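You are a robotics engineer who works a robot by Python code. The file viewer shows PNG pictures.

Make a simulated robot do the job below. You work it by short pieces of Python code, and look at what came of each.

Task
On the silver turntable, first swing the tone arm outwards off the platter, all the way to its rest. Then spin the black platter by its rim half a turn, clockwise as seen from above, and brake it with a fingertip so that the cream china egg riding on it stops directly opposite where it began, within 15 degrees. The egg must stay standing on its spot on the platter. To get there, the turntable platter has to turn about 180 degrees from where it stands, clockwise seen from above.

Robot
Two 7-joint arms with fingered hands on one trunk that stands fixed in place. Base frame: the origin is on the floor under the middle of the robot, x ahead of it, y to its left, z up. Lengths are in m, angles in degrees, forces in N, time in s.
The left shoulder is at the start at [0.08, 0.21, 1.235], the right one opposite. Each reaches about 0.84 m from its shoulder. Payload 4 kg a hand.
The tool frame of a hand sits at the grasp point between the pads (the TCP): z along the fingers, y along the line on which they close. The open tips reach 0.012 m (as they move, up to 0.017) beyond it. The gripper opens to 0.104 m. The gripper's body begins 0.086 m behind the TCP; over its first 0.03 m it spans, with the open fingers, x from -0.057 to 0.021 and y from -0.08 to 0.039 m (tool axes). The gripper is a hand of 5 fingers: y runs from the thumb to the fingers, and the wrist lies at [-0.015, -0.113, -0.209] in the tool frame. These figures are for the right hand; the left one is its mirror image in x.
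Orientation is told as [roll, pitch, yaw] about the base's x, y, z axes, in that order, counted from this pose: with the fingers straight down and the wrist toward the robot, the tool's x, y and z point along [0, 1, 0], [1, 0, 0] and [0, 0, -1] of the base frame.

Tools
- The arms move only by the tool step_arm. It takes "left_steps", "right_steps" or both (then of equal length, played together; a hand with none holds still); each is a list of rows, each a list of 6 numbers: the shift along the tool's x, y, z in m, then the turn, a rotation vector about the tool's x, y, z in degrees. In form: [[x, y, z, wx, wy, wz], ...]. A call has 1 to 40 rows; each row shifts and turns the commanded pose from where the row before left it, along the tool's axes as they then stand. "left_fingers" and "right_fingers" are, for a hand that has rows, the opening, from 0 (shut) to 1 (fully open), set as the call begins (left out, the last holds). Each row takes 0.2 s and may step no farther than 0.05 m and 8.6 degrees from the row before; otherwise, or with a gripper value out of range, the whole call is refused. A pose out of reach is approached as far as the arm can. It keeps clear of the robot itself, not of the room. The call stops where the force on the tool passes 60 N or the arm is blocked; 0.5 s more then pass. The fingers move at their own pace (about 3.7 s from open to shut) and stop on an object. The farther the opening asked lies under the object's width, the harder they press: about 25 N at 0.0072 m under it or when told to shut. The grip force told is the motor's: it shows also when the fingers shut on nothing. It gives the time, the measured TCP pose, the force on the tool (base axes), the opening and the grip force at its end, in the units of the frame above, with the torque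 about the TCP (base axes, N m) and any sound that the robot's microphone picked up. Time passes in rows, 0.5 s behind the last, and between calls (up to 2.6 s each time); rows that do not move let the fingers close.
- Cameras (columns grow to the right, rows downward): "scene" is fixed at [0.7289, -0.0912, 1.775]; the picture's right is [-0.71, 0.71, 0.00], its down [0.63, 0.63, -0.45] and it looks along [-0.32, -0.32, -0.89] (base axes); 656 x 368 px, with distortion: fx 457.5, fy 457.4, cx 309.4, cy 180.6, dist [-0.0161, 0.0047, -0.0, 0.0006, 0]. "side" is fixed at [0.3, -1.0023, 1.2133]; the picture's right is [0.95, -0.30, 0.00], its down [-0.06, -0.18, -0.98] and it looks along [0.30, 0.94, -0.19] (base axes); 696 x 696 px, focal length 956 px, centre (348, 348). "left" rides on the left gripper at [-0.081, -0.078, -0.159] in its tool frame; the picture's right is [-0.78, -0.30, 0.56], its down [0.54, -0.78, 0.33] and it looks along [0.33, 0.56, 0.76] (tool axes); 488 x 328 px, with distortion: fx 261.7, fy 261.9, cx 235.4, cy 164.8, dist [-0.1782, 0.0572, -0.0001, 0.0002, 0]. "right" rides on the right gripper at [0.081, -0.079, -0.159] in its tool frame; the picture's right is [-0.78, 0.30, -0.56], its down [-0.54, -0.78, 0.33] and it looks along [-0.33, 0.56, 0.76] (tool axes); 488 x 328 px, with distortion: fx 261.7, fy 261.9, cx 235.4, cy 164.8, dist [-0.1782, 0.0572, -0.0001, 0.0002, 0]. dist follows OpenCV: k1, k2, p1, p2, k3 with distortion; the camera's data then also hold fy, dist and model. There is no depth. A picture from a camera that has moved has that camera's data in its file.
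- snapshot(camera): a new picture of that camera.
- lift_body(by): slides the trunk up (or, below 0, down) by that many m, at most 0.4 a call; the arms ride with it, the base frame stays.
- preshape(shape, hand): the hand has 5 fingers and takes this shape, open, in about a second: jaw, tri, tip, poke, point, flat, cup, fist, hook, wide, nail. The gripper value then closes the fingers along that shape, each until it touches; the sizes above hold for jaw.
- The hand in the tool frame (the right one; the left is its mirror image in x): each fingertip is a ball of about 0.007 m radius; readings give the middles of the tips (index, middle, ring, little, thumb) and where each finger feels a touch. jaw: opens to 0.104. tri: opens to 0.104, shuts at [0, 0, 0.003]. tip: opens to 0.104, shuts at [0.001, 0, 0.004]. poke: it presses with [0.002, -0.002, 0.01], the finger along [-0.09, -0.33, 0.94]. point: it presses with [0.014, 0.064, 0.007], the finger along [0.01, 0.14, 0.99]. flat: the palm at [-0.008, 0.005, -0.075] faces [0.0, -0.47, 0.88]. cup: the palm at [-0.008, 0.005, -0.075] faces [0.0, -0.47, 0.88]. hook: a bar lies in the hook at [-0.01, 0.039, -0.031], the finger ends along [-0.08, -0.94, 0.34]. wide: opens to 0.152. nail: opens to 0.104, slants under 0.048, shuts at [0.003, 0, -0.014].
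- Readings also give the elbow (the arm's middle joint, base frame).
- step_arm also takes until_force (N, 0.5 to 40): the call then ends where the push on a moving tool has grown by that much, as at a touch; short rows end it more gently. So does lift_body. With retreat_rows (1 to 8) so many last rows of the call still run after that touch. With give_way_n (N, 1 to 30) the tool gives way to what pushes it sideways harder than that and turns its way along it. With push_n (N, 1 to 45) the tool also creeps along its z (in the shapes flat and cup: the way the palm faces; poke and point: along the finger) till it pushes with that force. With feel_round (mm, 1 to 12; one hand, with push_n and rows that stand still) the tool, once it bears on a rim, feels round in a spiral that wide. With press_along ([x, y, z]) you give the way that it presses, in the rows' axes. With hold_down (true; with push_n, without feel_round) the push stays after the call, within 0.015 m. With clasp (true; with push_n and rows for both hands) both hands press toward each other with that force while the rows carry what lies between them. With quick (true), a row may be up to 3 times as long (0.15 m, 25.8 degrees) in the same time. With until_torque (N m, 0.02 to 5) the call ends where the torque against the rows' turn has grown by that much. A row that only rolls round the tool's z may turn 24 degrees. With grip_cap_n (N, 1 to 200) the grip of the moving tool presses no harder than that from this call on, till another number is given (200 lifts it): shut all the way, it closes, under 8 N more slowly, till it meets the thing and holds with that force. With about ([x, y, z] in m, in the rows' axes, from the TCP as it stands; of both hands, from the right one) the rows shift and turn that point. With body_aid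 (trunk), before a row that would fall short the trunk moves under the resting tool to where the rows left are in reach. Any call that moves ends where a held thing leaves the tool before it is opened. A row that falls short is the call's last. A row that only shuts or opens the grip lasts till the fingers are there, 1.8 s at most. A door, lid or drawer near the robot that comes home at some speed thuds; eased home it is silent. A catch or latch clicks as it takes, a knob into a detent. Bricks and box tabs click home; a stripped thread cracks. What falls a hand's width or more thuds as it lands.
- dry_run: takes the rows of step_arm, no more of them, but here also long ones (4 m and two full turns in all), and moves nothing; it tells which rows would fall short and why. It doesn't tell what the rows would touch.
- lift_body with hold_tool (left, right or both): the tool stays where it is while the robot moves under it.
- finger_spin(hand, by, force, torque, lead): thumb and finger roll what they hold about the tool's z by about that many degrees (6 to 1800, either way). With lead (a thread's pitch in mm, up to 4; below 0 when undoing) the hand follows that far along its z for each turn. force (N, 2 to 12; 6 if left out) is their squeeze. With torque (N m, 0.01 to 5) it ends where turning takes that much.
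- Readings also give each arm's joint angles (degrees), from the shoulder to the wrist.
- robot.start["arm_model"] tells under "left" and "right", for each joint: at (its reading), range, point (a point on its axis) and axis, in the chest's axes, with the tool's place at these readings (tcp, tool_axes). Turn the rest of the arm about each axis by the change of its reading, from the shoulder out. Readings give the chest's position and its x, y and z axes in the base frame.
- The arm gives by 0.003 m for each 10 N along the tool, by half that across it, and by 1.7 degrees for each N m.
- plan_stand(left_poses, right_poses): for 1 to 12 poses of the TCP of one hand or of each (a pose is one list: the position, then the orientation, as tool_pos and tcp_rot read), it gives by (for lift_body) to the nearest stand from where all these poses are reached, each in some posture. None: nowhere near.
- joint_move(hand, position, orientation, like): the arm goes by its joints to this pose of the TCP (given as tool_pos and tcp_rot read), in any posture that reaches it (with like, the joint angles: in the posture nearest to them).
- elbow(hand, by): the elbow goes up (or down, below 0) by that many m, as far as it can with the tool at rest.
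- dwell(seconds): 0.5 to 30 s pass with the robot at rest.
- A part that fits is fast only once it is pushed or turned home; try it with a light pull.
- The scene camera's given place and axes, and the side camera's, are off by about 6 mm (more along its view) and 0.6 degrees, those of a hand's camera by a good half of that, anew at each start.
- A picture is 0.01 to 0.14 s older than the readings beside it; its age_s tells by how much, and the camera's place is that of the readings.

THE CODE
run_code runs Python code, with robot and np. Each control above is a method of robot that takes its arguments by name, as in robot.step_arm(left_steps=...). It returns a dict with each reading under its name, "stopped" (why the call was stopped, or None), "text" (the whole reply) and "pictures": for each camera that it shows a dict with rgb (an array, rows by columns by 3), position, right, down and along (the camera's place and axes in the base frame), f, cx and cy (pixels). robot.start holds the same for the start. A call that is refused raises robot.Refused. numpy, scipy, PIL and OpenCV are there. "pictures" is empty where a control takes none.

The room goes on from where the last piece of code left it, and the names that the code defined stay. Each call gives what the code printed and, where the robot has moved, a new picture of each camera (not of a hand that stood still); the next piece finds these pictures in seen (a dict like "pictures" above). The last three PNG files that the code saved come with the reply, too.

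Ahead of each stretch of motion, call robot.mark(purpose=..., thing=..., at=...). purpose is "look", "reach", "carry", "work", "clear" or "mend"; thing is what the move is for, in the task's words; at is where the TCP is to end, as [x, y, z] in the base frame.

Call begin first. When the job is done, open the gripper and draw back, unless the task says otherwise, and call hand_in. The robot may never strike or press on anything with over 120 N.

Request:
begin()

```text
The code runs in /workdir/runs/start0.
clock: 0.0
left_tool_pos: [0.568, -0.0615, 1.1556]
left_tcp_rot: [0.1, 0.1, 0.8]
left_ft_force: [-0.5, -0.3, 0.0]
left_torque: [0.0, 0.02, -0.01]
left_grip_width: 0.1035
left_grasp_force: 0.0
left_shape: jaw
left_fingertips: [[-0.0054, 0.0582, 0.0032], [0.0106, 0.0592, 0.0036], [0.0266, 0.06, 0.0001], [0.0428, 0.0567, -0.0191], [0.0008, -0.0586, 0.0018]]
left_joint angles: [-15.8, 77.6, -32.2, 57.7, 13.4, -100.5, 39.3]
left_elbow: [0.3629, 0.1433, 1.1531]
right_tool_pos: [0.3219, -0.4958, 1.1752]
right_tcp_rot: [-1.5, 0.2, 0.1]
right_ft_force: [-0.1, 1.1, 0.3]
right_torque: [0.01, 0.0, 0.01]
right_grip_width: 0.1037
right_grasp_force: 0.1
right_shape: jaw
right_fingertips: [[0.0059, 0.0578, 0.0027], [-0.0111, 0.0591, 0.0034], [-0.0283, 0.0591, 0.0009], [-0.0428, 0.0569, -0.0193], [0.0, -0.0586, 0.0024]]
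right_joint angles: [84.2, 70.6, -32.7, 96.5, 70.6, -111.4, -8.6]
right_elbow: [0.0968, -0.4885, 1.1183]
trunk travel left (down, up): [-0.61, 0.23]
chest position: [-0.0444, -0.0016, 1.239]
chest axes: [[0.9993, -0.0003, 0.0374], [0.0002, 1.0, 0.0018], [-0.0374, -0.0018, 0.9993]]
at 0 s; pictures: scene, right, left, side
```

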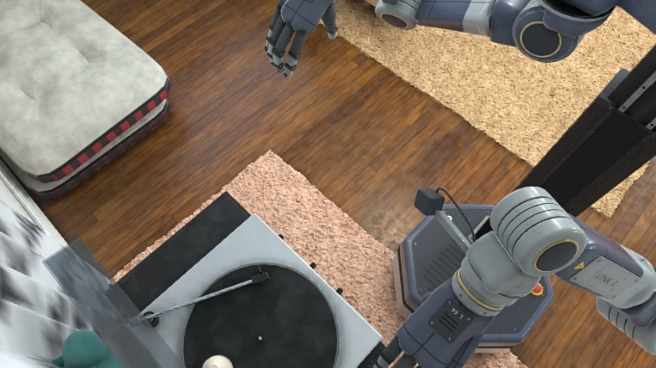

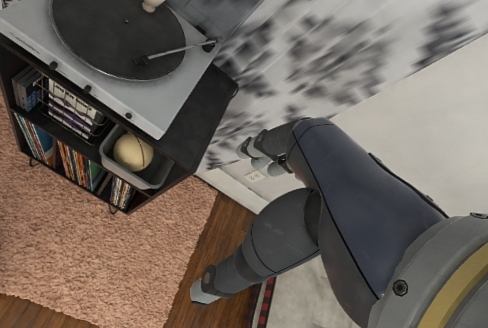

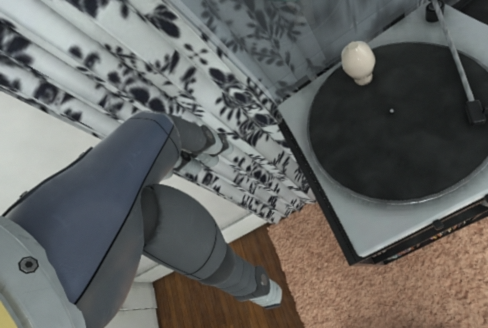

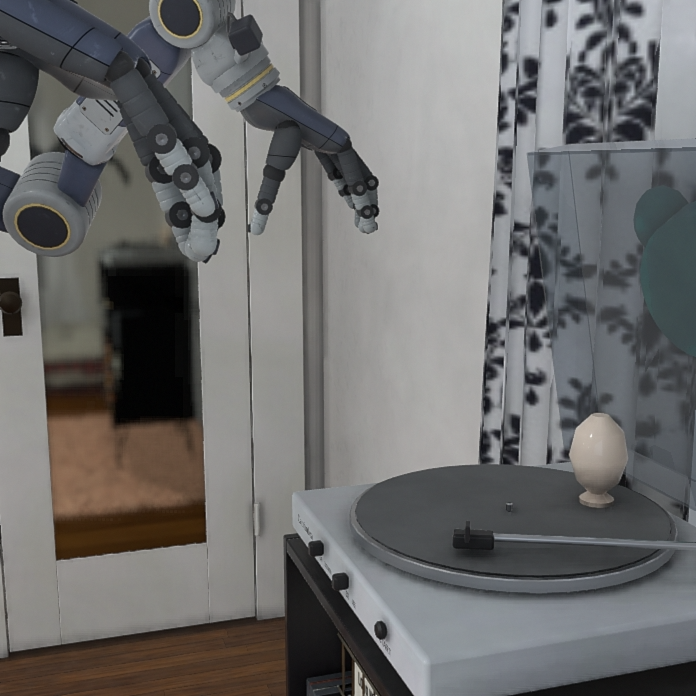

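```python
from PIL import Image
import cv2
P=robot.start['pictures']
for k,v in P.items():
    print(k,{a:(b if a!='rgb' else b.shape) for a,b in v.items()})
print(robot.start.keys())
print(robot.start['arm_model'])
def crop(p,box,s,name):
    im=Image.fromarray(p['rgb']).crop(box)
    im=im.resize((im.width*s,im.height*s),Image.BICUBIC); im.save(name)
crop(P['scene'],(80,180,420,368),4,'a.png')
crop(P['side'],(280,380,696,696),3,'b.png')
crop(P['left'],(260,0,488,280),4,'c.png')
```

```text
scene {'position': array([ 0.7289, -0.0912,  1.775 ]), 'right': array([-0.7083,  0.7059,  0.    ]), 'down': array([ 0.6313,  0.6335, -0.4475]), 'along': array([-0.3159, -0.317 , -0.8943]), 'f': 457.5, 'cx': 309.4, 'cy': 180.6, 'fy': 457.4, 'dist': array([-0.0161,  0.0047, -0.    ,  0.0006,  0.    ]), 'model': 'radial', 'age_s': 0.078, 'rgb': (368, 656, 3)}
right {'position': array([ 0.2443, -0.4105,  1.3321]), 'right': array([ 0.3003, -0.7618,  0.5741]), 'down': array([-0.7784, -0.5435, -0.314 ]), 'along': array([ 0.5513, -0.3526, -0.7562]), 'f': 261.7, 'cx': 235.4, 'cy': 164.8, 'fy': 261.9, 'dist': array([-1.782e-01,  5.720e-02, -1.000e-04,  2.000e-04,  0.000e+00]), 'model': 'radial', 'age_s': 0.031, 'rgb': (328, 488, 3)}
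left {'position': array([ 0.4899, -0.1435,  1.3136]), 'right': array([-0.2886, -0.7798, -0.5556]), 'down': array([-0.7835,  0.5259, -0.3311]), 'along': array([ 0.5504,  0.3398, -0.7626]), 'f': 261.7, 'cx': 235.4, 'cy': 164.8, 'fy': 261.9, 'dist': array([-1.782e-01,  5.720e-02, -1.000e-04,  2.000e-04,  0.000e+00]), 'model': 'radial', 'age_s': 0.02, 'rgb': (328, 488, 3)}
side {'position': array([ 0.3   , -1.0023,  1.2133]), 'right': array([ 0.9525, -0.3045,  0.    ]), 'down': array([-0.057 , -0.1783, -0.9823]), 'along': array([ 0.2991,  0.9357, -0.1871]), 'f': 956.1, 'cx': 348.0, 'cy': 348.0, 'age_s': 0.075, 'rgb': (696, 696, 3)}
dict_keys(['stopped', 'text', 'clock', 'left_tool_pos', 'left_tcp_rot', 'left_ft_force', 'left_torque', 'left_grip_width', 'left_grasp_force', 'left_shape', 'left_fingertips', 'left_joint angles', 'left_elbow', 'right_tool_pos', 'right_tcp_rot', 'right_ft_force', 'right_torque', 'right_grip_width', 'right_grasp_force', 'right_shape', 'right_fingertips', 'right_joint angles', 'right_elbow', 'trunk travel left (down, up)', 'chest position', 'chest axes', 'pictures', 'arm_model'])
{'left': {'at': [-15.75, 77.62, -32.16, 57.68, 13.42, -100.53, 39.29], 'range': [[-107.0, 107.0], [-66.0, 124.0], [-147.0, 147.0], [2.0, 147.0], [-164.0, 164.0], [-115.0, 115.0], [-172.0, 172.0]], 'point': [[0.1285, 0.2124, 0.0603], [0.1259, 0.2123, -0.0097], [0.2097, 0.1884, -0.0321], [0.4041, 0.1438, -0.1009], [0.4418, 0.0832, -0.0336], [0.5539, -0.0423, 0.0817], [0.5916, -0.0419, 0.0227]], 'axis': [[0.0374, 0.0018, 0.9993], [-0.2712, -0.9624, 0.0119], [-0.9314, 0.2655, 0.2489], [-0.3588, -0.7847, -0.5054], [-0.5496, 0.6153, -0.5651], [-0.5242, -0.7807, -0.3402], [-0.5391, -0.005, 0.8422]], 'slides': [False, False, False, False, False, False, False], 'tcp': [0.6513, -0.0565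, -0.1356], 'tool_axes': [[-0.0118, 0.9999, -0.0015], [0.997, 0.0116, -0.0763], [-0.0763, -0.0024, -0.9971]]}, 'right': {'at': [84.18, 70.62, -32.68, 96.46, 70.64, -111.39, -8.65], 'range': [[-107.0, 107.0], [-66.0, 124.0], [-147.0, 147.0], [2.0, 147.0], [-164.0, 164.0], [-115.0, 115.0], [-172.0, 172.0]], 'point': [[0.1286, -0.2076, 0.061], [0.1259, -0.2077, -0.0089], [0.1334, -0.2923, -0.0389], [0.139, -0.485, -0.1244], [0.1919, -0.4769, -0.0422], [0.3105, -0.5003, 0.1221], [0.3481, -0.5019, 0.063]], 'axis': [[-0.0374, -0.0018, -0.9993], [-0.9941, -0.1015, 0.0374], [0.0833, -0.9391, -0.3334], [-0.7996, -0.2627, 0.5401], [0.5816, -0.1146, 0.8053], [-0.1239, -0.991, -0.0515], [0.5364, -0.0232, -0.8436]], 'slides': [False, False, False, False, False, False, False], 'tcp': [0.407, -0.4914, -0.0958], 'tool_axes': [[-0.0031, 0.9996, -0.0294], [0.9968, 0.0007, -0.0796], [-0.0795, -0.0296, -0.9964]]}}
at 0 s; pictures: a.png, b.png, c.png
```

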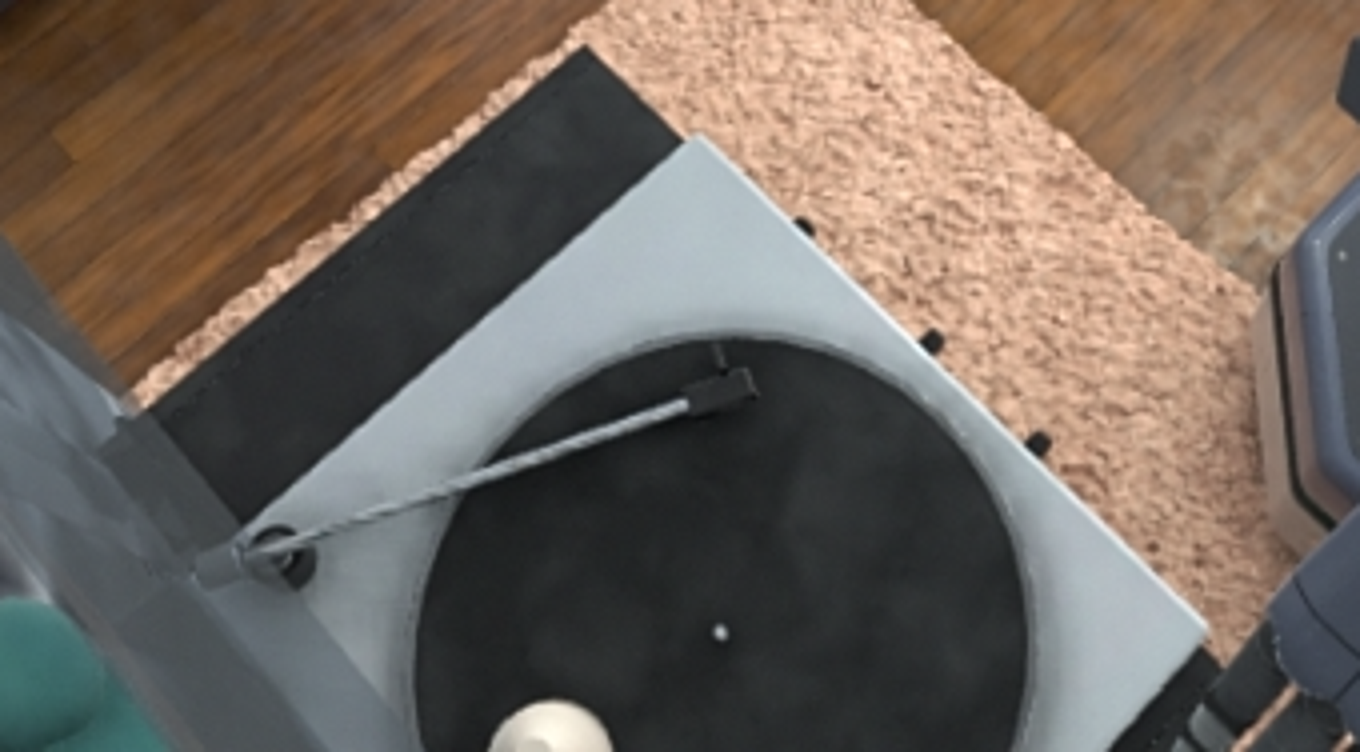

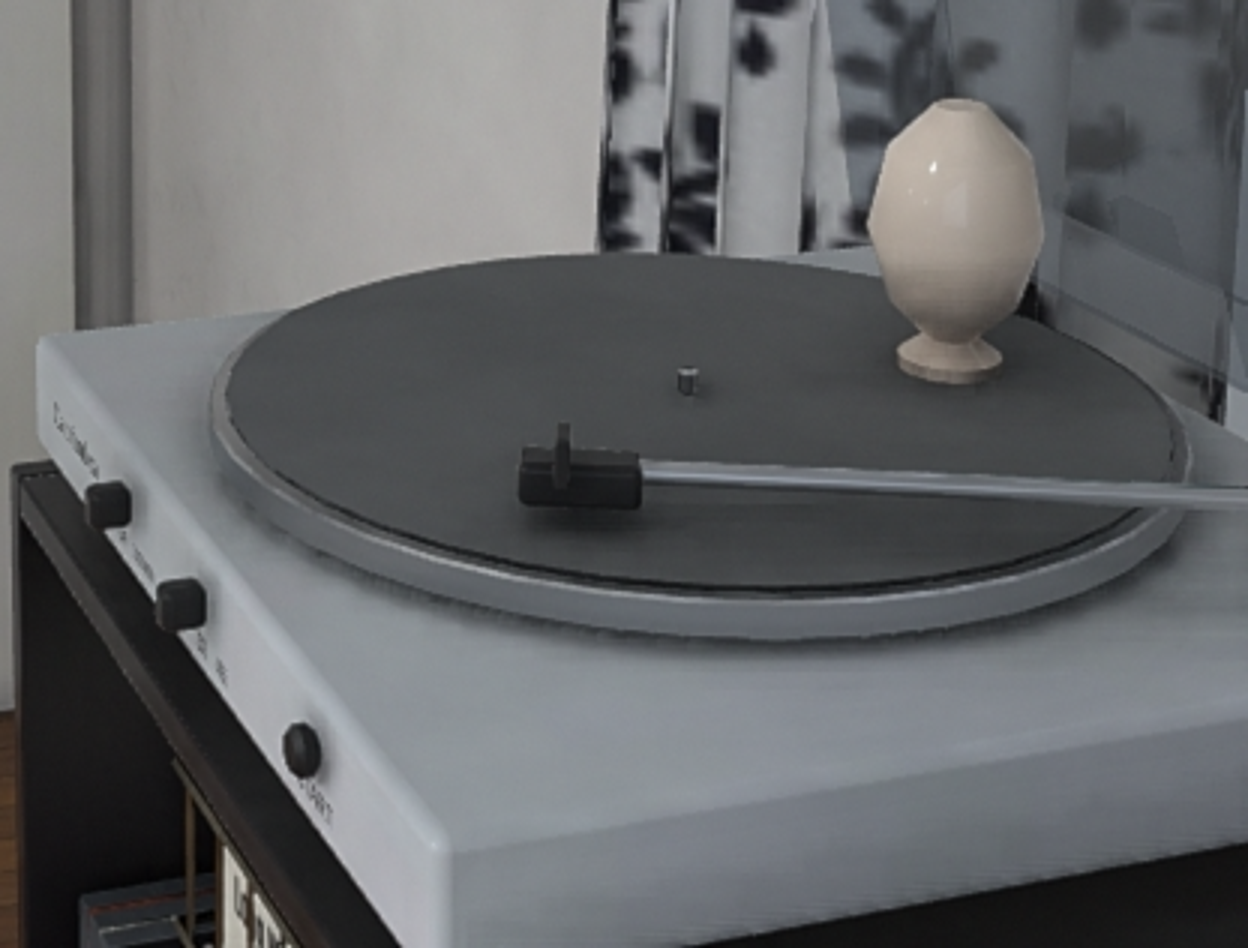

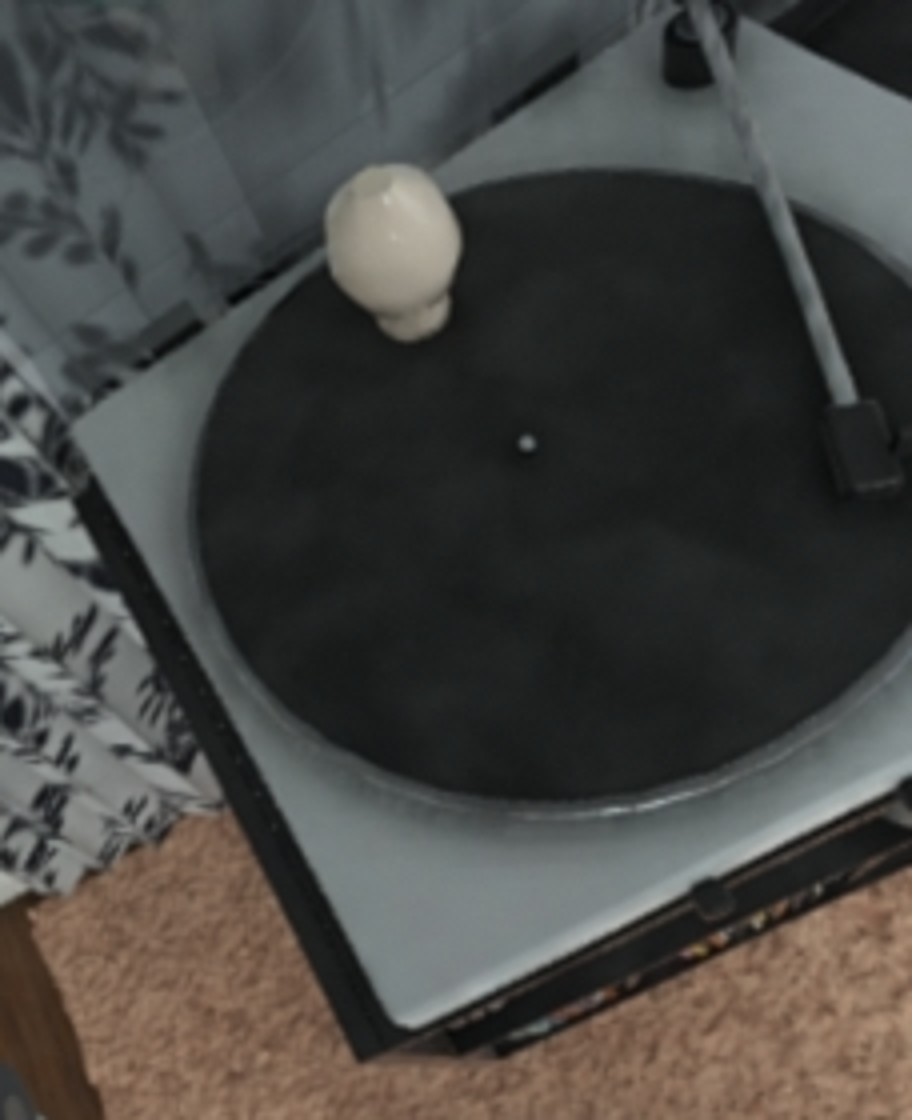

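```python
def Kd(p):
    K=np.array([[p['f'],0,p['cx']],[0,p.get('fy',p['f']),p['cy']],[0,0,1.]])
    return K,np.array(p.get('dist',np.zeros(5)),float)
def Rm(p): return np.array([p['right'],p['down'],p['along']],float)
def ray(p,uv):
    K,d=Kd(p)
    n=cv2.undistortPointsIter(np.array([[uv]],float),K,d,None,None,(3,100,1e-9))[0,0]
    v=Rm(p).T@np.array([n[0],n[1],1]); return np.array(p['position'],float),v/np.linalg.norm(v)
def proj(p,X):
    K,d=Kd(p); X=np.atleast_2d(np.array(X,float))
    c=(X-p['position'])@Rm(p).T
    return cv2.projectPoints(c,np.zeros(3),np.zeros(3),K,d)[0][:,0]
def tri(obs):
    A=np.zeros((3,3));b=np.zeros(3)
    for p,uv in obs:
        o,v=ray(p,uv);M=np.eye(3)-np.outer(v,v);A+=M;b+=M@o
    X=np.linalg.solve(A,b)
    return X,[np.round(proj(p,X)[0]-uv,1) for p,uv in obs]
def onz(p,uv,z):
    o,v=ray(p,uv);return o+v*(z-o[2])/v[2]
def crop(p,box,s,name,gamma=1):
    a=(255*(p['rgb']/255.)**gamma).astype(np.uint8)
    im=Image.fromarray(a).crop(box)
    im=im.resize((im.width*s,im.height*s),Image.BICUBIC); im.save(name)
sc=lambda x,y:(80+x/4-.5,180+y/4-.5)
sd=lambda x,y:(280+x/3-.5,380+y/3-.5)
lf=lambda x,y:(260+x/4-.5,y/4-.5)
S,D,L,R=P['scene'],P['side'],P['left'],P['right']
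np.set_printoptions(precision=4,suppress=True)
print('spindle top',tri([(S,sc(720,632)),(D,sd(688,370)),(L,lf(527,442))]))
print('corner FR',tri([(S,sc(697,135)),(D,sd(445,848))]))
print('corner FL',tri([(S,sc(1208,632)),(D,sd(40,340)),(L,lf(398,1025))]))
print('tube-head',tri([(S,sc(688,405)),(D,sd(641,472)),(L,lf(846,402))]))
print('egg top',tri([(D,sd(962,104)),(L,lf(374,183))]))
crop(R,(20,0,260,160),5,'a.png',.7)
crop(S,(220,255,290,300),14,'b.png',.5)
crop(D,(440,505,520,565),12,'c.png',.6)
```

```text
spindle top (array([ 0.7043, -0.2437,  0.9051]), [array([ 0.5, -5.2]), array([5. , 0.6]), array([-5.4,  1.9])])
corner FR (array([ 0.5444, -0.4372,  0.8736]), [array([ 2.3, -0.9]), array([7.5, 0.5])])
corner FL (array([ 0.5384, -0.0842,  0.8765]), [array([ 2. , -5.2]), array([4.7, 3. ]), array([-5. , -1.4])])
tube-head (array([ 0.6449, -0.3311,  0.9136]), [array([ 0.4, -5.7]), array([ 5.6, -0.5]), array([-8.2,  3.2])])
egg top (array([ 0.7864, -0.2538,  0.9878]), [array([ 1.2, -1.2]), array([0.3, 0.9])])
at 0 s; pictures: a.png, b.png, c.png
```

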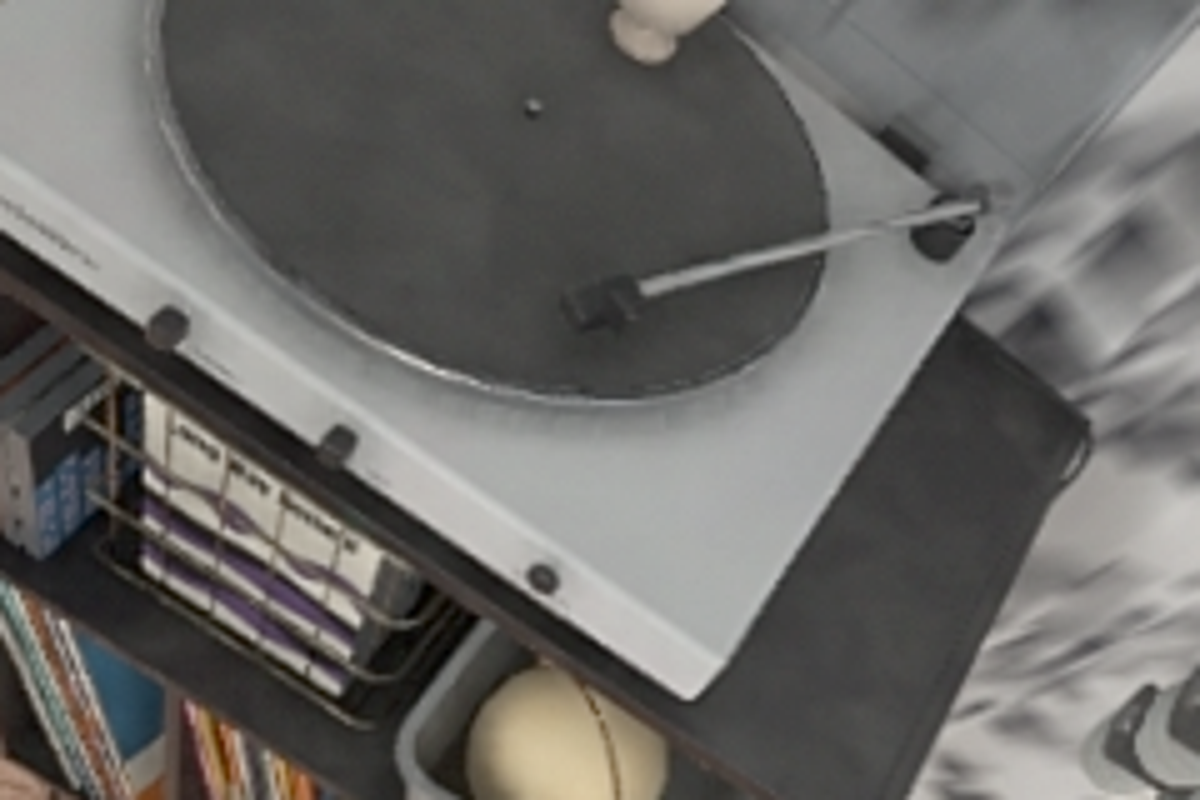

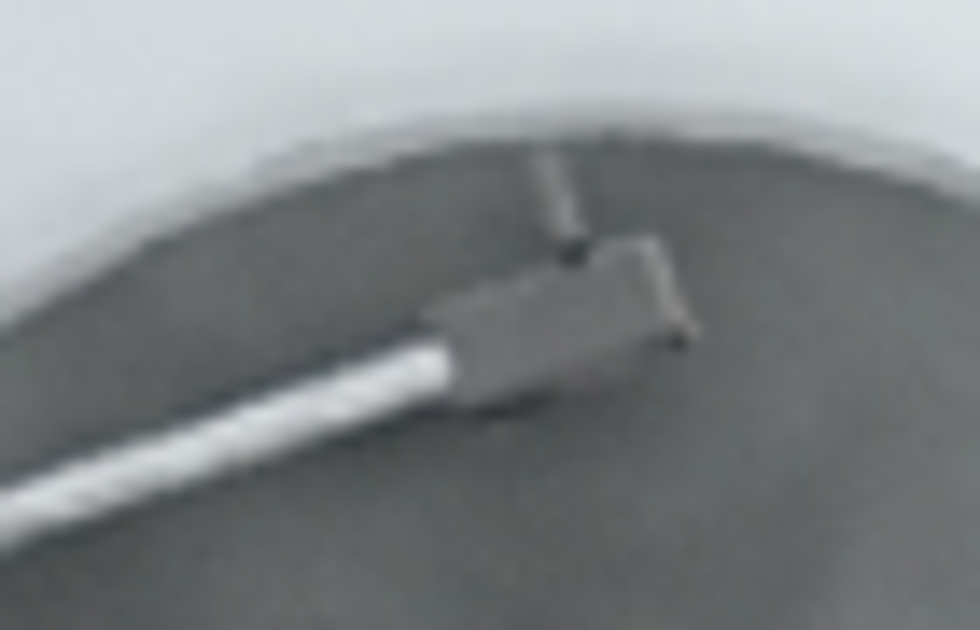

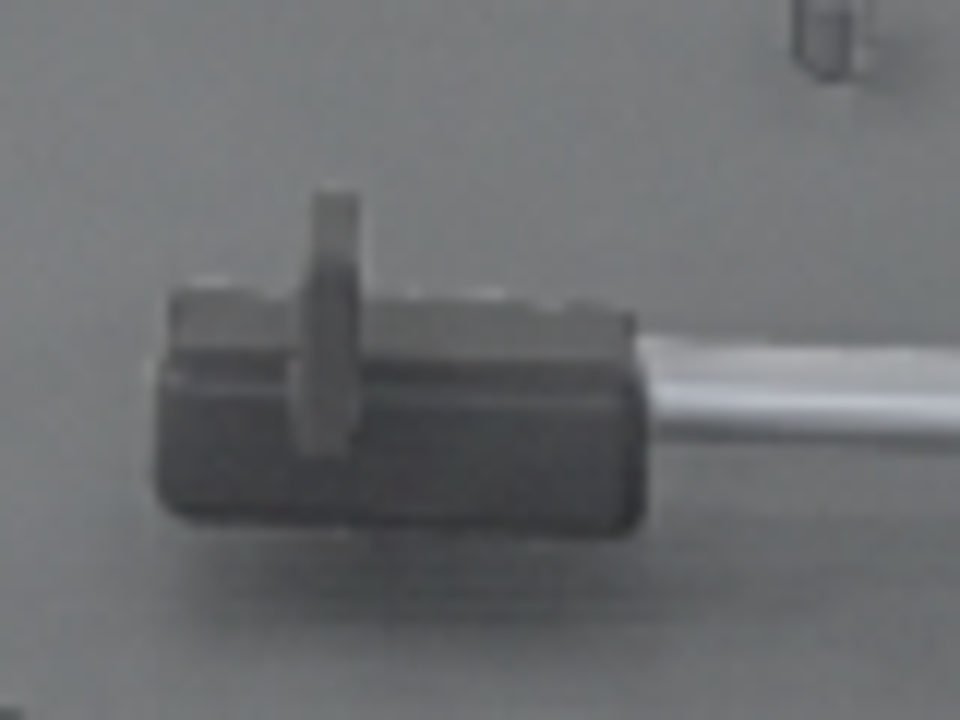

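```python
from scipy.optimize import least_squares
from scipy.spatial.transform import Rotation as Ro
from scipy.ndimage import map_coordinates, gaussian_filter
rt=lambda x,y:(20+x/5-.5,y/5-.5)
def gray(p): return gaussian_filter(p['rgb'].astype(float).mean(2),0.6)
# rough mat-edge points
rough={'scene':[sc(*q) for q in [(415,690),(425,590),(445,525),(520,425),(600,368),(680,342),(780,340),(870,372),(950,440),(1005,520),(1028,620),(1022,720)]],
'side':[sd(*q) for q in [(226,400),(250,345),(320,303),(450,267),(600,253),(750,257),(860,272),(1060,333),(1140,385),(1172,440),(1120,517),(1000,567),(800,595),(600,585),(450,553),(330,505),(250,450)]],
'left':[lf(*q) for q in [(197,500),(215,400),(270,305),(480,183),(600,170),(720,180),(850,232),(880,660),(800,725),(700,775),(580,800),(460,790),(350,745),(260,670),(212,580)]],
'right':[rt(*q) for q in [(163,30),(175,120),(225,205),(300,280),(400,342),(500,380),(600,396),(700,385),(770,345),(815,285),(827,200),(805,120),(760,55)]]}
def ell_edges(p,pts,w=2.5,n=120):
    e=cv2.fitEllipse(np.array(pts,np.float32)); (cx,cy),(a,b),an=e; an=np.radians(an)
    g=gray(p);out=[]
    Rr=np.array([[np.cos(an),-np.sin(an)],[np.sin(an),np.cos(an)]])
    for t in np.linspace(0,2*np.pi,n,endpoint=False):
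        q=Rr@np.array([a/2*np.cos(t),b/2*np.sin(t)])+[cx,cy]
        nn=Rr@np.array([np.cos(t)/a,np.sin(t)/b]);nn/=np.linalg.norm(nn)
        if not(4<q[0]<g.shape[1]-5 and 4<q[1]<g.shape[0]-5): continue
        s=np.arange(-w,w+.01,.1); v=map_coordinates(g,[q[1]+s*nn[1],q[0]+s*nn[0]],order=3)
        d=np.gradient(np.log(v+10));i=d.argmax()
        if 2<i<len(s)-3 and d[i]>0.008: out.append(q+s[i]*nn)
    return np.array(out)
E={k:ell_edges(P[k],v) for k,v in rough.items()}
print({k:len(v) for k,v in E.items()})
F={'spin':{'scene':sc(720,632),'side':sd(688,370),'left':lf(527,442),'right':rt(535,105)},
'FL':{'scene':sc(1208,632),'side':sd(40,340),'left':lf(398,1025)},
'FR':{'scene':sc(697,135),'side':sd(445,848),'right':rt(722,660)},
'tube':{'scene':sc(688,405),'side':sd(641,472),'left':lf(846,402),'right':rt(641,289)},
'eggtop':{'side':sd(962,104),'left':lf(374,183)},
'k1':{'scene':sc(1040,442),'side':sd(103,505),'left':lf(712,900),'right':rt(166,328)},
'k2':{'scene':sc(933,340),'side':sd(176,605),'right':rt(336,447)},
}
cams=['scene','side','left','right']
def adj(p,x):
    q=dict(p);Rr=Ro.from_rotvec(x[3:6]).as_matrix()
    M=Rm(p);U,_,Vt=np.linalg.svd(M);M=U@Vt
    q['position']=np.array(p['position'])+M.T@x[:3]
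    M2=Rr.T@M
    q['right'],q['down'],q['along']=M2;return q
fn=list(F)
x0=np.r_[np.zeros(24),[.704,-.244,.897,.13],np.concatenate([tri([(P[c],uv) for c,uv in F[k].items()])[0] for k in fn])]
def circ_res(q,pts,c,r):
    t=np.linspace(0,2*np.pi,721)
    C=proj(q,np.c_[c[0]+r*np.cos(t),c[1]+r*np.sin(t),np.full_like(t,c[2])])
    i=np.linalg.norm(pts[:,None]-C[None,:-1],axis=2).argmin(1)
    T=C[i+1]-C[i];T/=np.linalg.norm(T,axis=1)[:,None]
    d=pts-C[i];return d[:,0]*T[:,1]-d[:,1]*T[:,0]
def res(x):
    r=[]
    for i,c in enumerate(cams):
        xc=x[6*i:6*i+6];q=adj(P[c],xc);s=1 if i<2 else .55
        r+=list(xc[:3]/(np.array([.004,.004,.007])*s))+list(xc[3:]/np.radians(.4*s))
        r+=list(circ_res(q,E[c],x[24:27],x[27])/1.0)
        for j,k in enumerate(fn):
            if c in F[k]: r+=list((proj(q,x[28+3*j:31+3*j])[0]-F[k][c])/(0.4 if k=='spin' else 1.2))
    return np.array(r)
sol=least_squares(res,x0,loss='soft_l1',f_scale=2,x_scale=.01)
x=sol.x
for i,c in enumerate(cams): print(c,x[6*i:6*i+3],np.degrees(x[6*i+3:6*i+6]),np.std(circ_res(adj(P[c],x[6*i:6*i+6]),E[c],x[24:27],x[27])))
print('mat',x[24:28]); cov=np.linalg.inv(sol.jac.T@sol.jac);print(np.sqrt(np.diag(cov))[24:28])
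CAL={c:x[6*i:6*i+6] for i,c in enumerate(cams)}
Q={c:adj(P[c],CAL[c]) for c in cams}
for j,k in enumerate(fn): print(k,tri([(Q[c],uv) for c,uv in F[k].items()]))
```

```text
{'scene': 69, 'side': 94, 'left': 87, 'right': 77}
scene [ 0.0017 -0.007  -0.011 ] [0.8918 0.1415 0.1539] 0.3364792457819436
side [ 0.0018 -0.0023  0.0008] [-0.2824  0.016   0.3932] 0.8565578323574814
left [0.001  0.0015 0.0052] [-0.2547  0.2226  0.1639] 0.4226219097252467
right [ 0.0004 -0.0008  0.0022] [-0.0658 -0.0495 -0.0415] 0.45594821525379065
mat [ 0.698  -0.249   0.8966  0.1424]
[0.0033 0.0022 0.0039 0.001 ]
spin (array([ 0.6977, -0.2484,  0.9054]), [array([0.2, 0.1]), array([-0.2, -0.5]), array([-0.4, -0.1]), array([0.3, 0.5])])
FL (array([ 0.5325, -0.0893,  0.8795]), [array([ 0.1, -0.3]), array([-0.7,  0.3]), array([-0.5, -0.8])])
FR (array([ 0.5344, -0.4496,  0.8828]), [array([0.2, 0.9]), array([ 0.3, -2.8]), array([0.5, 1.3])])
tube (array([ 0.6386, -0.3359,  0.9147]), [array([-0.1,  0.2]), array([ 0.2, -1.6]), array([-0.3,  0.2]), array([0. , 0.7])])
eggtop (array([ 0.7872, -0.2529,  0.9822]), [array([-0.5,  0.4]), array([-0.1, -0.4])])
k1 (array([ 0.522 , -0.2085,  0.87  ]), [array([-0.1,  0.5]), array([ 0.2, -1.5]), array([ 0.3, -0.4]), array([-0.4,  0.9])])
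k2 (array([ 0.5222, -0.2835,  0.8703]), [array([0.1, 0.5]), array([ 0.4, -1.7]), array([0.2, 1. ])])
at 0 s; pictures: none, as the robot has not moved
```

```python
C=x[24:27].copy()
crop(S,(110,295,180,345),14,'a.png',.7)
crop(R,(185,20,245,70),16,'b.png',.7)
crop(L,(400,0,488,140),8,'c.png',.6)
print('egg base side',onz(Q['side'],sd(950,368),.8966+.0),'left',onz(Q['left'],lf(413,312),.898),'right',onz(Q['right'],rt(645,35),.898))
for n,a,b in [('head front outer top',(220+655/14-.5,255+238/14-.5),(440+160/12-.5,505+370/12-.5)),
 ('head front inner top',(220+692/14-.5,255+335/14-.5),(440+175/12-.5,505+288/12-.5)),
 ('head back outer top',(220+425/14-.5,255+315/14-.5),(440+645/12-.5,505+385/12-.5)),
 ('head back inner top',(220+465/14-.5,255+405/14-.5),(440+635/12-.5,505+305/12-.5)),
 ('lift tip',(220+540/14-.5,255+150/14-.5),(440+335/12-.5,505+200/12-.5))]:
    print(n,tri([(Q['scene'],a),(Q['side'],b)]))
print('lid corner', onz(Q['scene'],(43,261),1.2),onz(Q['scene'],(78,241),1.2))
print('BL corner',onz(Q['left'],lf(72,430),.881),'BR',onz(Q['right'],rt(1005,225),.881))
```

```text
egg base side [ 0.7873 -0.2534  0.8966] left [ 0.786 -0.252  0.898] right [ 0.7906 -0.2507  0.898 ]
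head front outer top (array([ 0.6058, -0.3289,  0.9162]), [array([ 0., -0.]), array([0., 0.])])
head front inner top (array([ 0.6121, -0.3155,  0.9162]), [array([-0.3,  0.1]), array([-0.8, -0. ])])
head back outer top (array([ 0.6354, -0.3431,  0.9167]), [array([ 0.2, -0.1]), array([0.5, 0. ])])
head back inner top (array([ 0.6404, -0.33  ,  0.9168]), [array([-0.1,  0. ]), array([-0.3, -0. ])])
lift tip (array([ 0.6111, -0.3445,  0.9335]), [array([-0.1,  0. ]), array([-0.1, -0. ])])
lid corner [ 0.8465 -0.4727  1.2   ] [ 0.7979 -0.464   1.2   ]
BL corner [ 0.8589 -0.0903  0.881 ] BR [ 0.8802 -0.4447  0.881 ]
at 0 s; pictures: a.png, b.png, c.png
```

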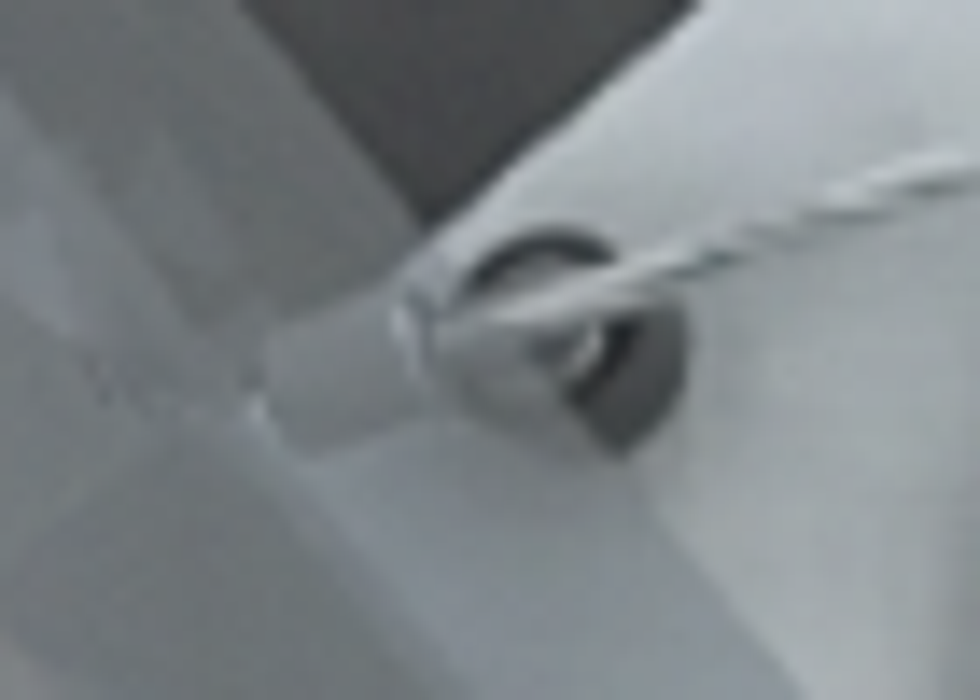

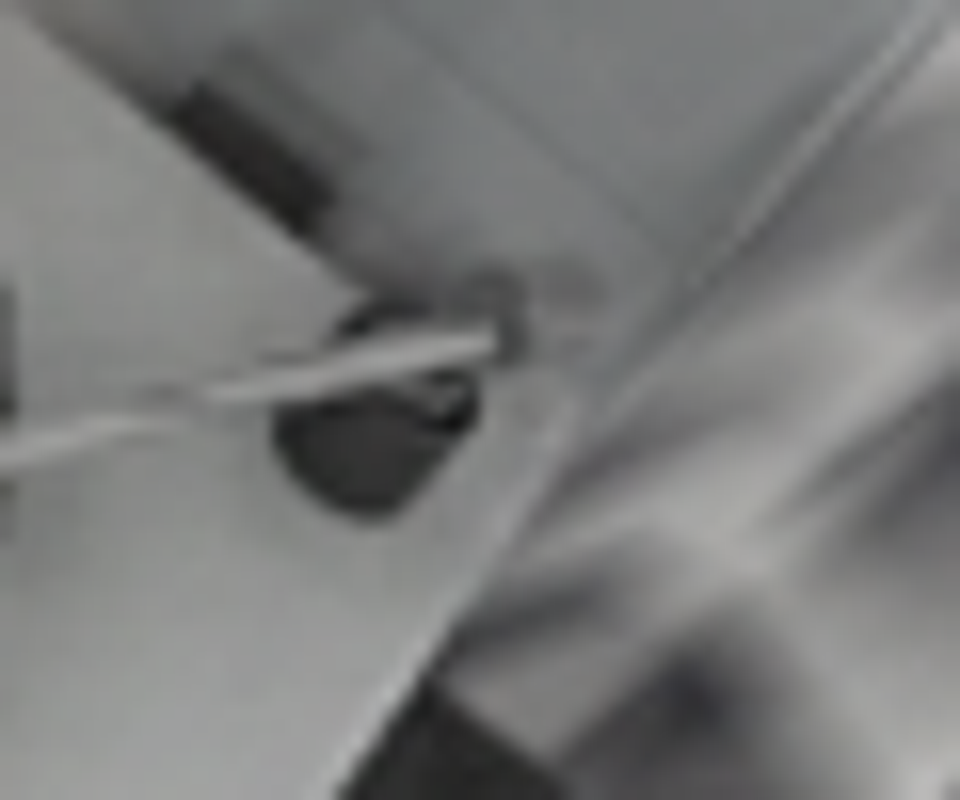

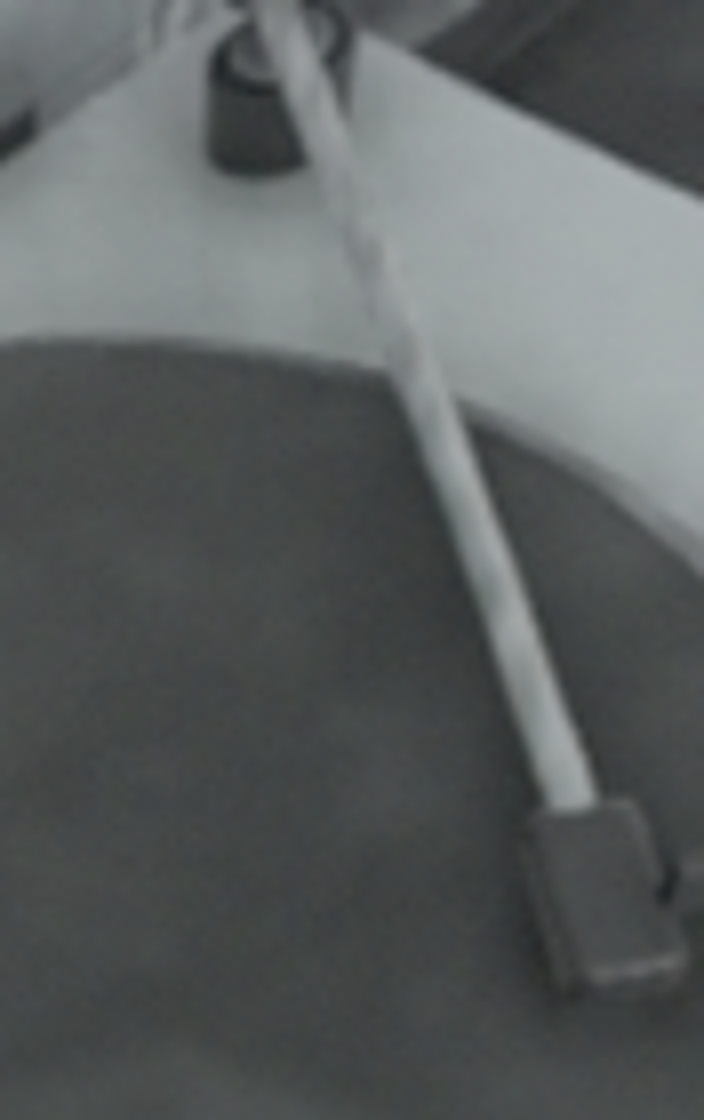

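```python
print('pivot top',tri([(Q['scene'],(110+548/14-.5,295+325/14-.5)),(Q['right'],(185+402/16-.5,20+365/16-.5)),(Q['left'],(400+282/8-.5,45/8-.5))]))
print('cw front',tri([(Q['scene'],(110+430/14-.5,295+335/14-.5)),(Q['right'],(185+495/16-.5,20+340/16-.5))]))
# rim outer edge in side view
for q in [(211,410),(1192,460),(800,603),(800,637)]:
    for z in (.8945,.882):
        X=onz(Q['side'],sd(*q),z);print(q,z,X,np.hypot(*(X-C)[:2]))
# lid far top corner from side
o,v=ray(Q['side'],(528,153)); print('lid',o+v*(-.09-o[1])/v[1])
o,v=ray(Q['side'],(562,440)); print('lid low',o+v*(-.09-o[1])/v[1])
print('egg width',(1043-868)/3/956*np.dot(np.array([.787,-.253,.95])-Q['side']['position'],Q['side']['along']))
import inspect
print([a for a in dir(robot) if not a.startswith('_')])
R0=np.array([[0,1,0],[1,0,0],[0,0,-1.]]).T
def Rof(rpy): return Ro.from_euler('xyz',rpy,degrees=True).as_matrix()@R0
st=robot.start
for cam,box,s,nm in [('side',(130,120,400,280),5,'a.png'),('scene',(250,0,360,90),8,'b.png')]:
    im=np.array(Image.fromarray(P[cam]['rgb']).crop(box).resize(((box[2]-box[0])*s,(box[3]-box[1])*s),Image.BICUBIC))
    for h in ('left','right'):
        T=np.array(st[h+'_tool_pos'])+np.array(st[h+'_fingertips'])@Rof(st[h+'_tcp_rot']).T
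        for pp,col in ((P[cam],(255,0,0)),(Q[cam],(0,255,0))):
            for u in proj(pp,T): cv2.circle(im,(int((u[0]+.5-box[0])*s),int((u[1]+.5-box[1])*s)),4,col,-1)
    Image.fromarray(im).save(nm)
```

```text
pivot top (array([ 0.82  , -0.42  ,  0.9091]), [array([1.3, 0.1]), array([1.2, 0.3]), array([-1. ,  0.5])])
cw front (array([ 0.8323, -0.4279,  0.9148]), [array([0.8, 0.5]), array([0.7, 0.2])])
(211, 410) 0.8945 [ 0.5569 -0.2076  0.8945] 0.14704697407988576
(211, 410) 0.882 [ 0.5668 -0.1766  0.882 ] 0.14979463693505987
(1192, 460) 0.8945 [ 0.8151 -0.3378  0.8945] 0.14700869837862002
(1192, 460) 0.882 [ 0.8351 -0.3119  0.882 ] 0.15089562724030267
(800, 603) 0.8945 [ 0.6591 -0.3872  0.8945] 0.14358509576347128
(800, 603) 0.882 [ 0.673  -0.3632  0.882 ] 0.11697897706929467
(800, 637) 0.8945 [ 0.6492 -0.4048  0.8945] 0.16334294765296334
(800, 637) 0.882 [ 0.6627 -0.3816  0.882 ] 0.13724458549024507
lid [ 0.7924 -0.09    1.2223]
lid low [ 0.8455 -0.09    0.9061]
egg width 0.054657770620089474
['Refused', 'start']
at 0 s; pictures: a.png, b.png
```

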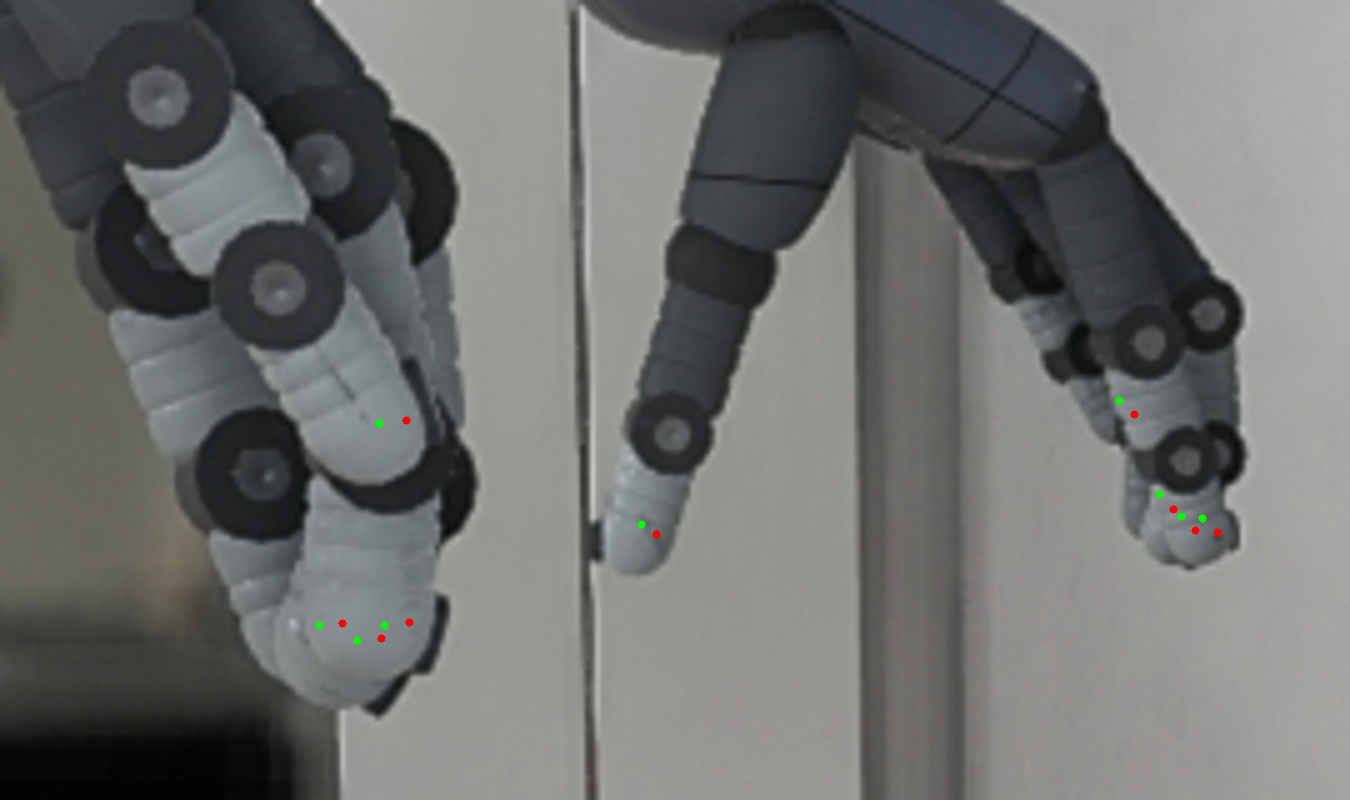

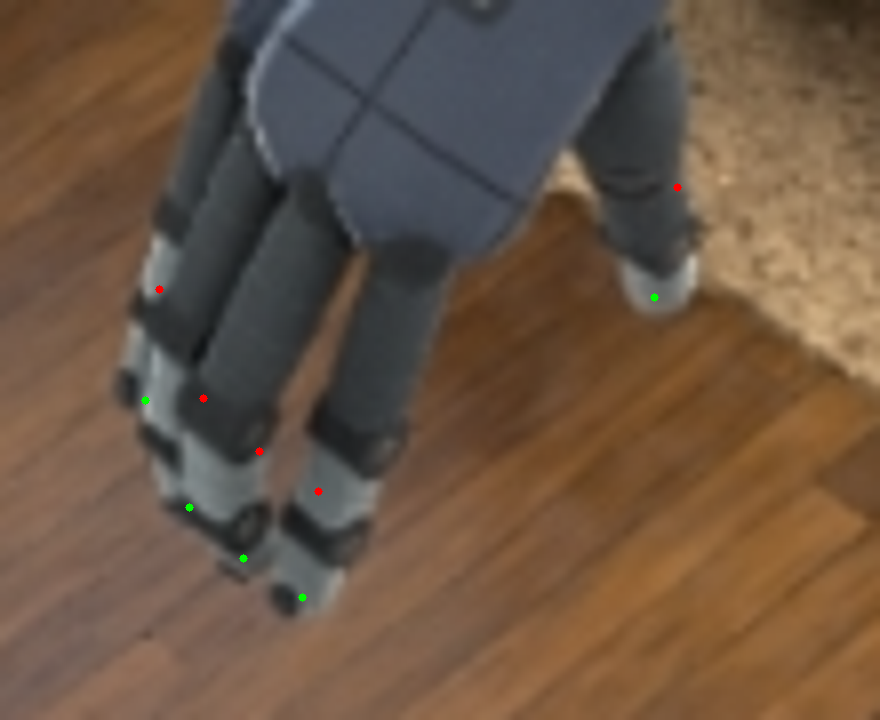

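```python
def tips(r,h): return np.array(r[h+'_tool_pos'])+np.array(r[h+'_fingertips'])@Rof(r[h+'_tcp_rot']).T
TL,TR=tips(st,'left'),tips(st,'right')
s5=lambda x,y:(130+x/5-.5,120+y/5-.5); s8=lambda x,y:(250+x/8-.5,y/8-.5)
KN={'side':[(TL[4],s5(637,542),1.2),(TL[0],s5(1196,533),1.2),(TR[3],s5(365,424),2.5),(TR[2],s5(368,622),2.5)],
    'scene':[(TR[4],s8(660,282),1.2),(TR[0],s8(310,585),1.2)]}
def res2(x):
    r=list(res(x))
    for i,c in enumerate(cams):
        q=adj(P[c],x[6*i:6*i+6])
        for X,uv,s in KN.get(c,[]): r+=list((proj(q,X)[0]-uv)/s)
    return np.array(r)
sol=least_squares(res2,x,loss='soft_l1',f_scale=2,x_scale=.01);x=sol.x
print('mat',x[24:28],np.sqrt(np.diag(np.linalg.inv(sol.jac.T@sol.jac)))[24:28]);print(res2(x)[-12:])
CAL={c:x[6*i:6*i+6] for i,c in enumerate(cams)}
Q={c:adj(P[c],CAL[c]) for c in cams};C=x[24:27].copy()
for j,k in enumerate(fn): print(k,tri([(Q[c],uv) for c,uv in F[k].items()])[0])
PV=tri([(Q['scene'],(110+548/14-.5,295+325/14-.5)),(Q['right'],(185+402/16-.5,20+365/16-.5)),(Q['left'],(400+282/8-.5,45/8-.5))])[0];print('pivot',PV)
def rows_from(p0,R_0,poses):
    out=[];p,Rr=np.array(p0,float),R_0
    for q,Rq in poses:
        out.append(list(Rr.T@(q-p))+list(Ro.from_matrix(Rr.T@Rq).as_rotvec(degrees=True)));p,Rr=q,Rq
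    return [[float(a) for a in r] for r in out]
TIP={'right':np.array([.014,.063,0.]),'left':np.array([-.014,.063,0.])}
def pose(h,tip,rpy):
    Rr=Rof(rpy);return np.array(tip,float)-Rr@TIP[h],Rr
def rim(a,r=.140,dz=.007): return C+np.array([r*np.cos(np.radians(a)),r*np.sin(np.radians(a)),dz])
for a0,yaw in [(230,-45),(220,-45),(210,-45),(200,-45),(80,-35),(70,-35),(60,-35),(50,-35)]:
    rows=rows_from(st['left_tool_pos'],Rof(st['left_tcp_rot']),[pose('left',rim(a0),[0,0,yaw])])
    print(a0,robot.dry_run(left_steps=rows)['text'])
```

```text
mat [ 0.6989 -0.2482  0.8986  0.142 ] [0.0017 0.0018 0.0019 0.0008]
[-0.1034  0.8582 -0.4077  0.6203 -0.4641 -1.6687  0.329  -1.1441 -0.0756
  0.6127  0.1281  1.0231]
spin [ 0.6985 -0.2477  0.9075]
FL [ 0.5338 -0.0893  0.8819]
FR [ 0.536  -0.4482  0.8845]
tube [ 0.6397 -0.335   0.9165]
eggtop [ 0.7878 -0.2522  0.9839]
k1 [ 0.5235 -0.208   0.8722]
k2 [ 0.5236 -0.2828  0.8723]
pivot [ 0.8205 -0.4186  0.9111]
230 left hand would fall short: row 1 (row 1: joint 4 at its end (1 is at the shoulder); short by 0.012 m and 1.0 degrees; the last pose is in reach with the trunk moved by -0.05 m; with body_aid the robot looks for a place from which the rows are in reach)
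left fingertips at the last pose, as now bent (base frame): [[0.611, -0.345, 0.901], [0.624, -0.333, 0.9], [0.636, -0.323, 0.904], [0.645, -0.309, 0.923], [0.533, -0.257, 0.902]]
220 every row is in reach
left fingertips at the last pose, as now bent (base frame): [[0.594, -0.327, 0.901], [0.607, -0.316, 0.9], [0.619, -0.305, 0.904], [0.628, -0.292, 0.923], [0.516, -0.24, 0.902]]
210 every row is in reach
left fingertips at the last pose, as now bent (base frame): [[0.58, -0.307, 0.901], [0.593, -0.296, 0.9], [0.605, -0.285, 0.904], [0.614, -0.272, 0.923], [0.502, -0.22, 0.902]]
200 every row is in reach
left fingertips at the last pose, as now bent (base frame): [[0.57, -0.285, 0.901], [0.582, -0.274, 0.9], [0.594, -0.263, 0.904], [0.604, -0.25, 0.923], [0.491, -0.198, 0.902]]
80 every row is in reach
left fingertips at the last pose, as now bent (base frame): [[0.724, -0.1, 0.901], [0.735, -0.086, 0.9], [0.745, -0.074, 0.904], [0.752, -0.059, 0.923], [0.632, -0.027, 0.902]]
70 every row is in reach
left fingertips at the last pose, as now bent (base frame): [[0.748, -0.106, 0.901], [0.759, -0.093, 0.9], [0.769, -0.08, 0.904], [0.775, -0.065, 0.923], [0.656, -0.034, 0.902]]
60 left hand would fall short: row 1 (row 1: joint 4 at its end (1 is at the shoulder); short by 0.014 m and 2.0 degrees; the last pose is in reach with the trunk moved by -0.1 m; with body_aid the robot looks for a place from which the rows are in reach)
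left fingertips at the last pose, as now bent (base frame): [[0.77, -0.116, 0.901], [0.781, -0.103, 0.9], [0.791, -0.091, 0.904], [0.798, -0.076, 0.922], [0.678, -0.044, 0.902]]
50 left hand would fall short: row 1 (row 1: joint 4 at its end (1 is at the shoulder); short by 0.045 m and 5.0 degrees; no clear posture reaches the last pose from here; with body_aid the robot looks for a place from which the rows are in reach)
left fingertips at the last pose, as now bent (base frame): [[0.79, -0.13, 0.901], [0.801, -0.117, 0.9], [0.811, -0.105, 0.904], [0.817, -0.09, 0.922], [0.698, -0.058, 0.902]]
at 0 s; pictures: scene, side
```

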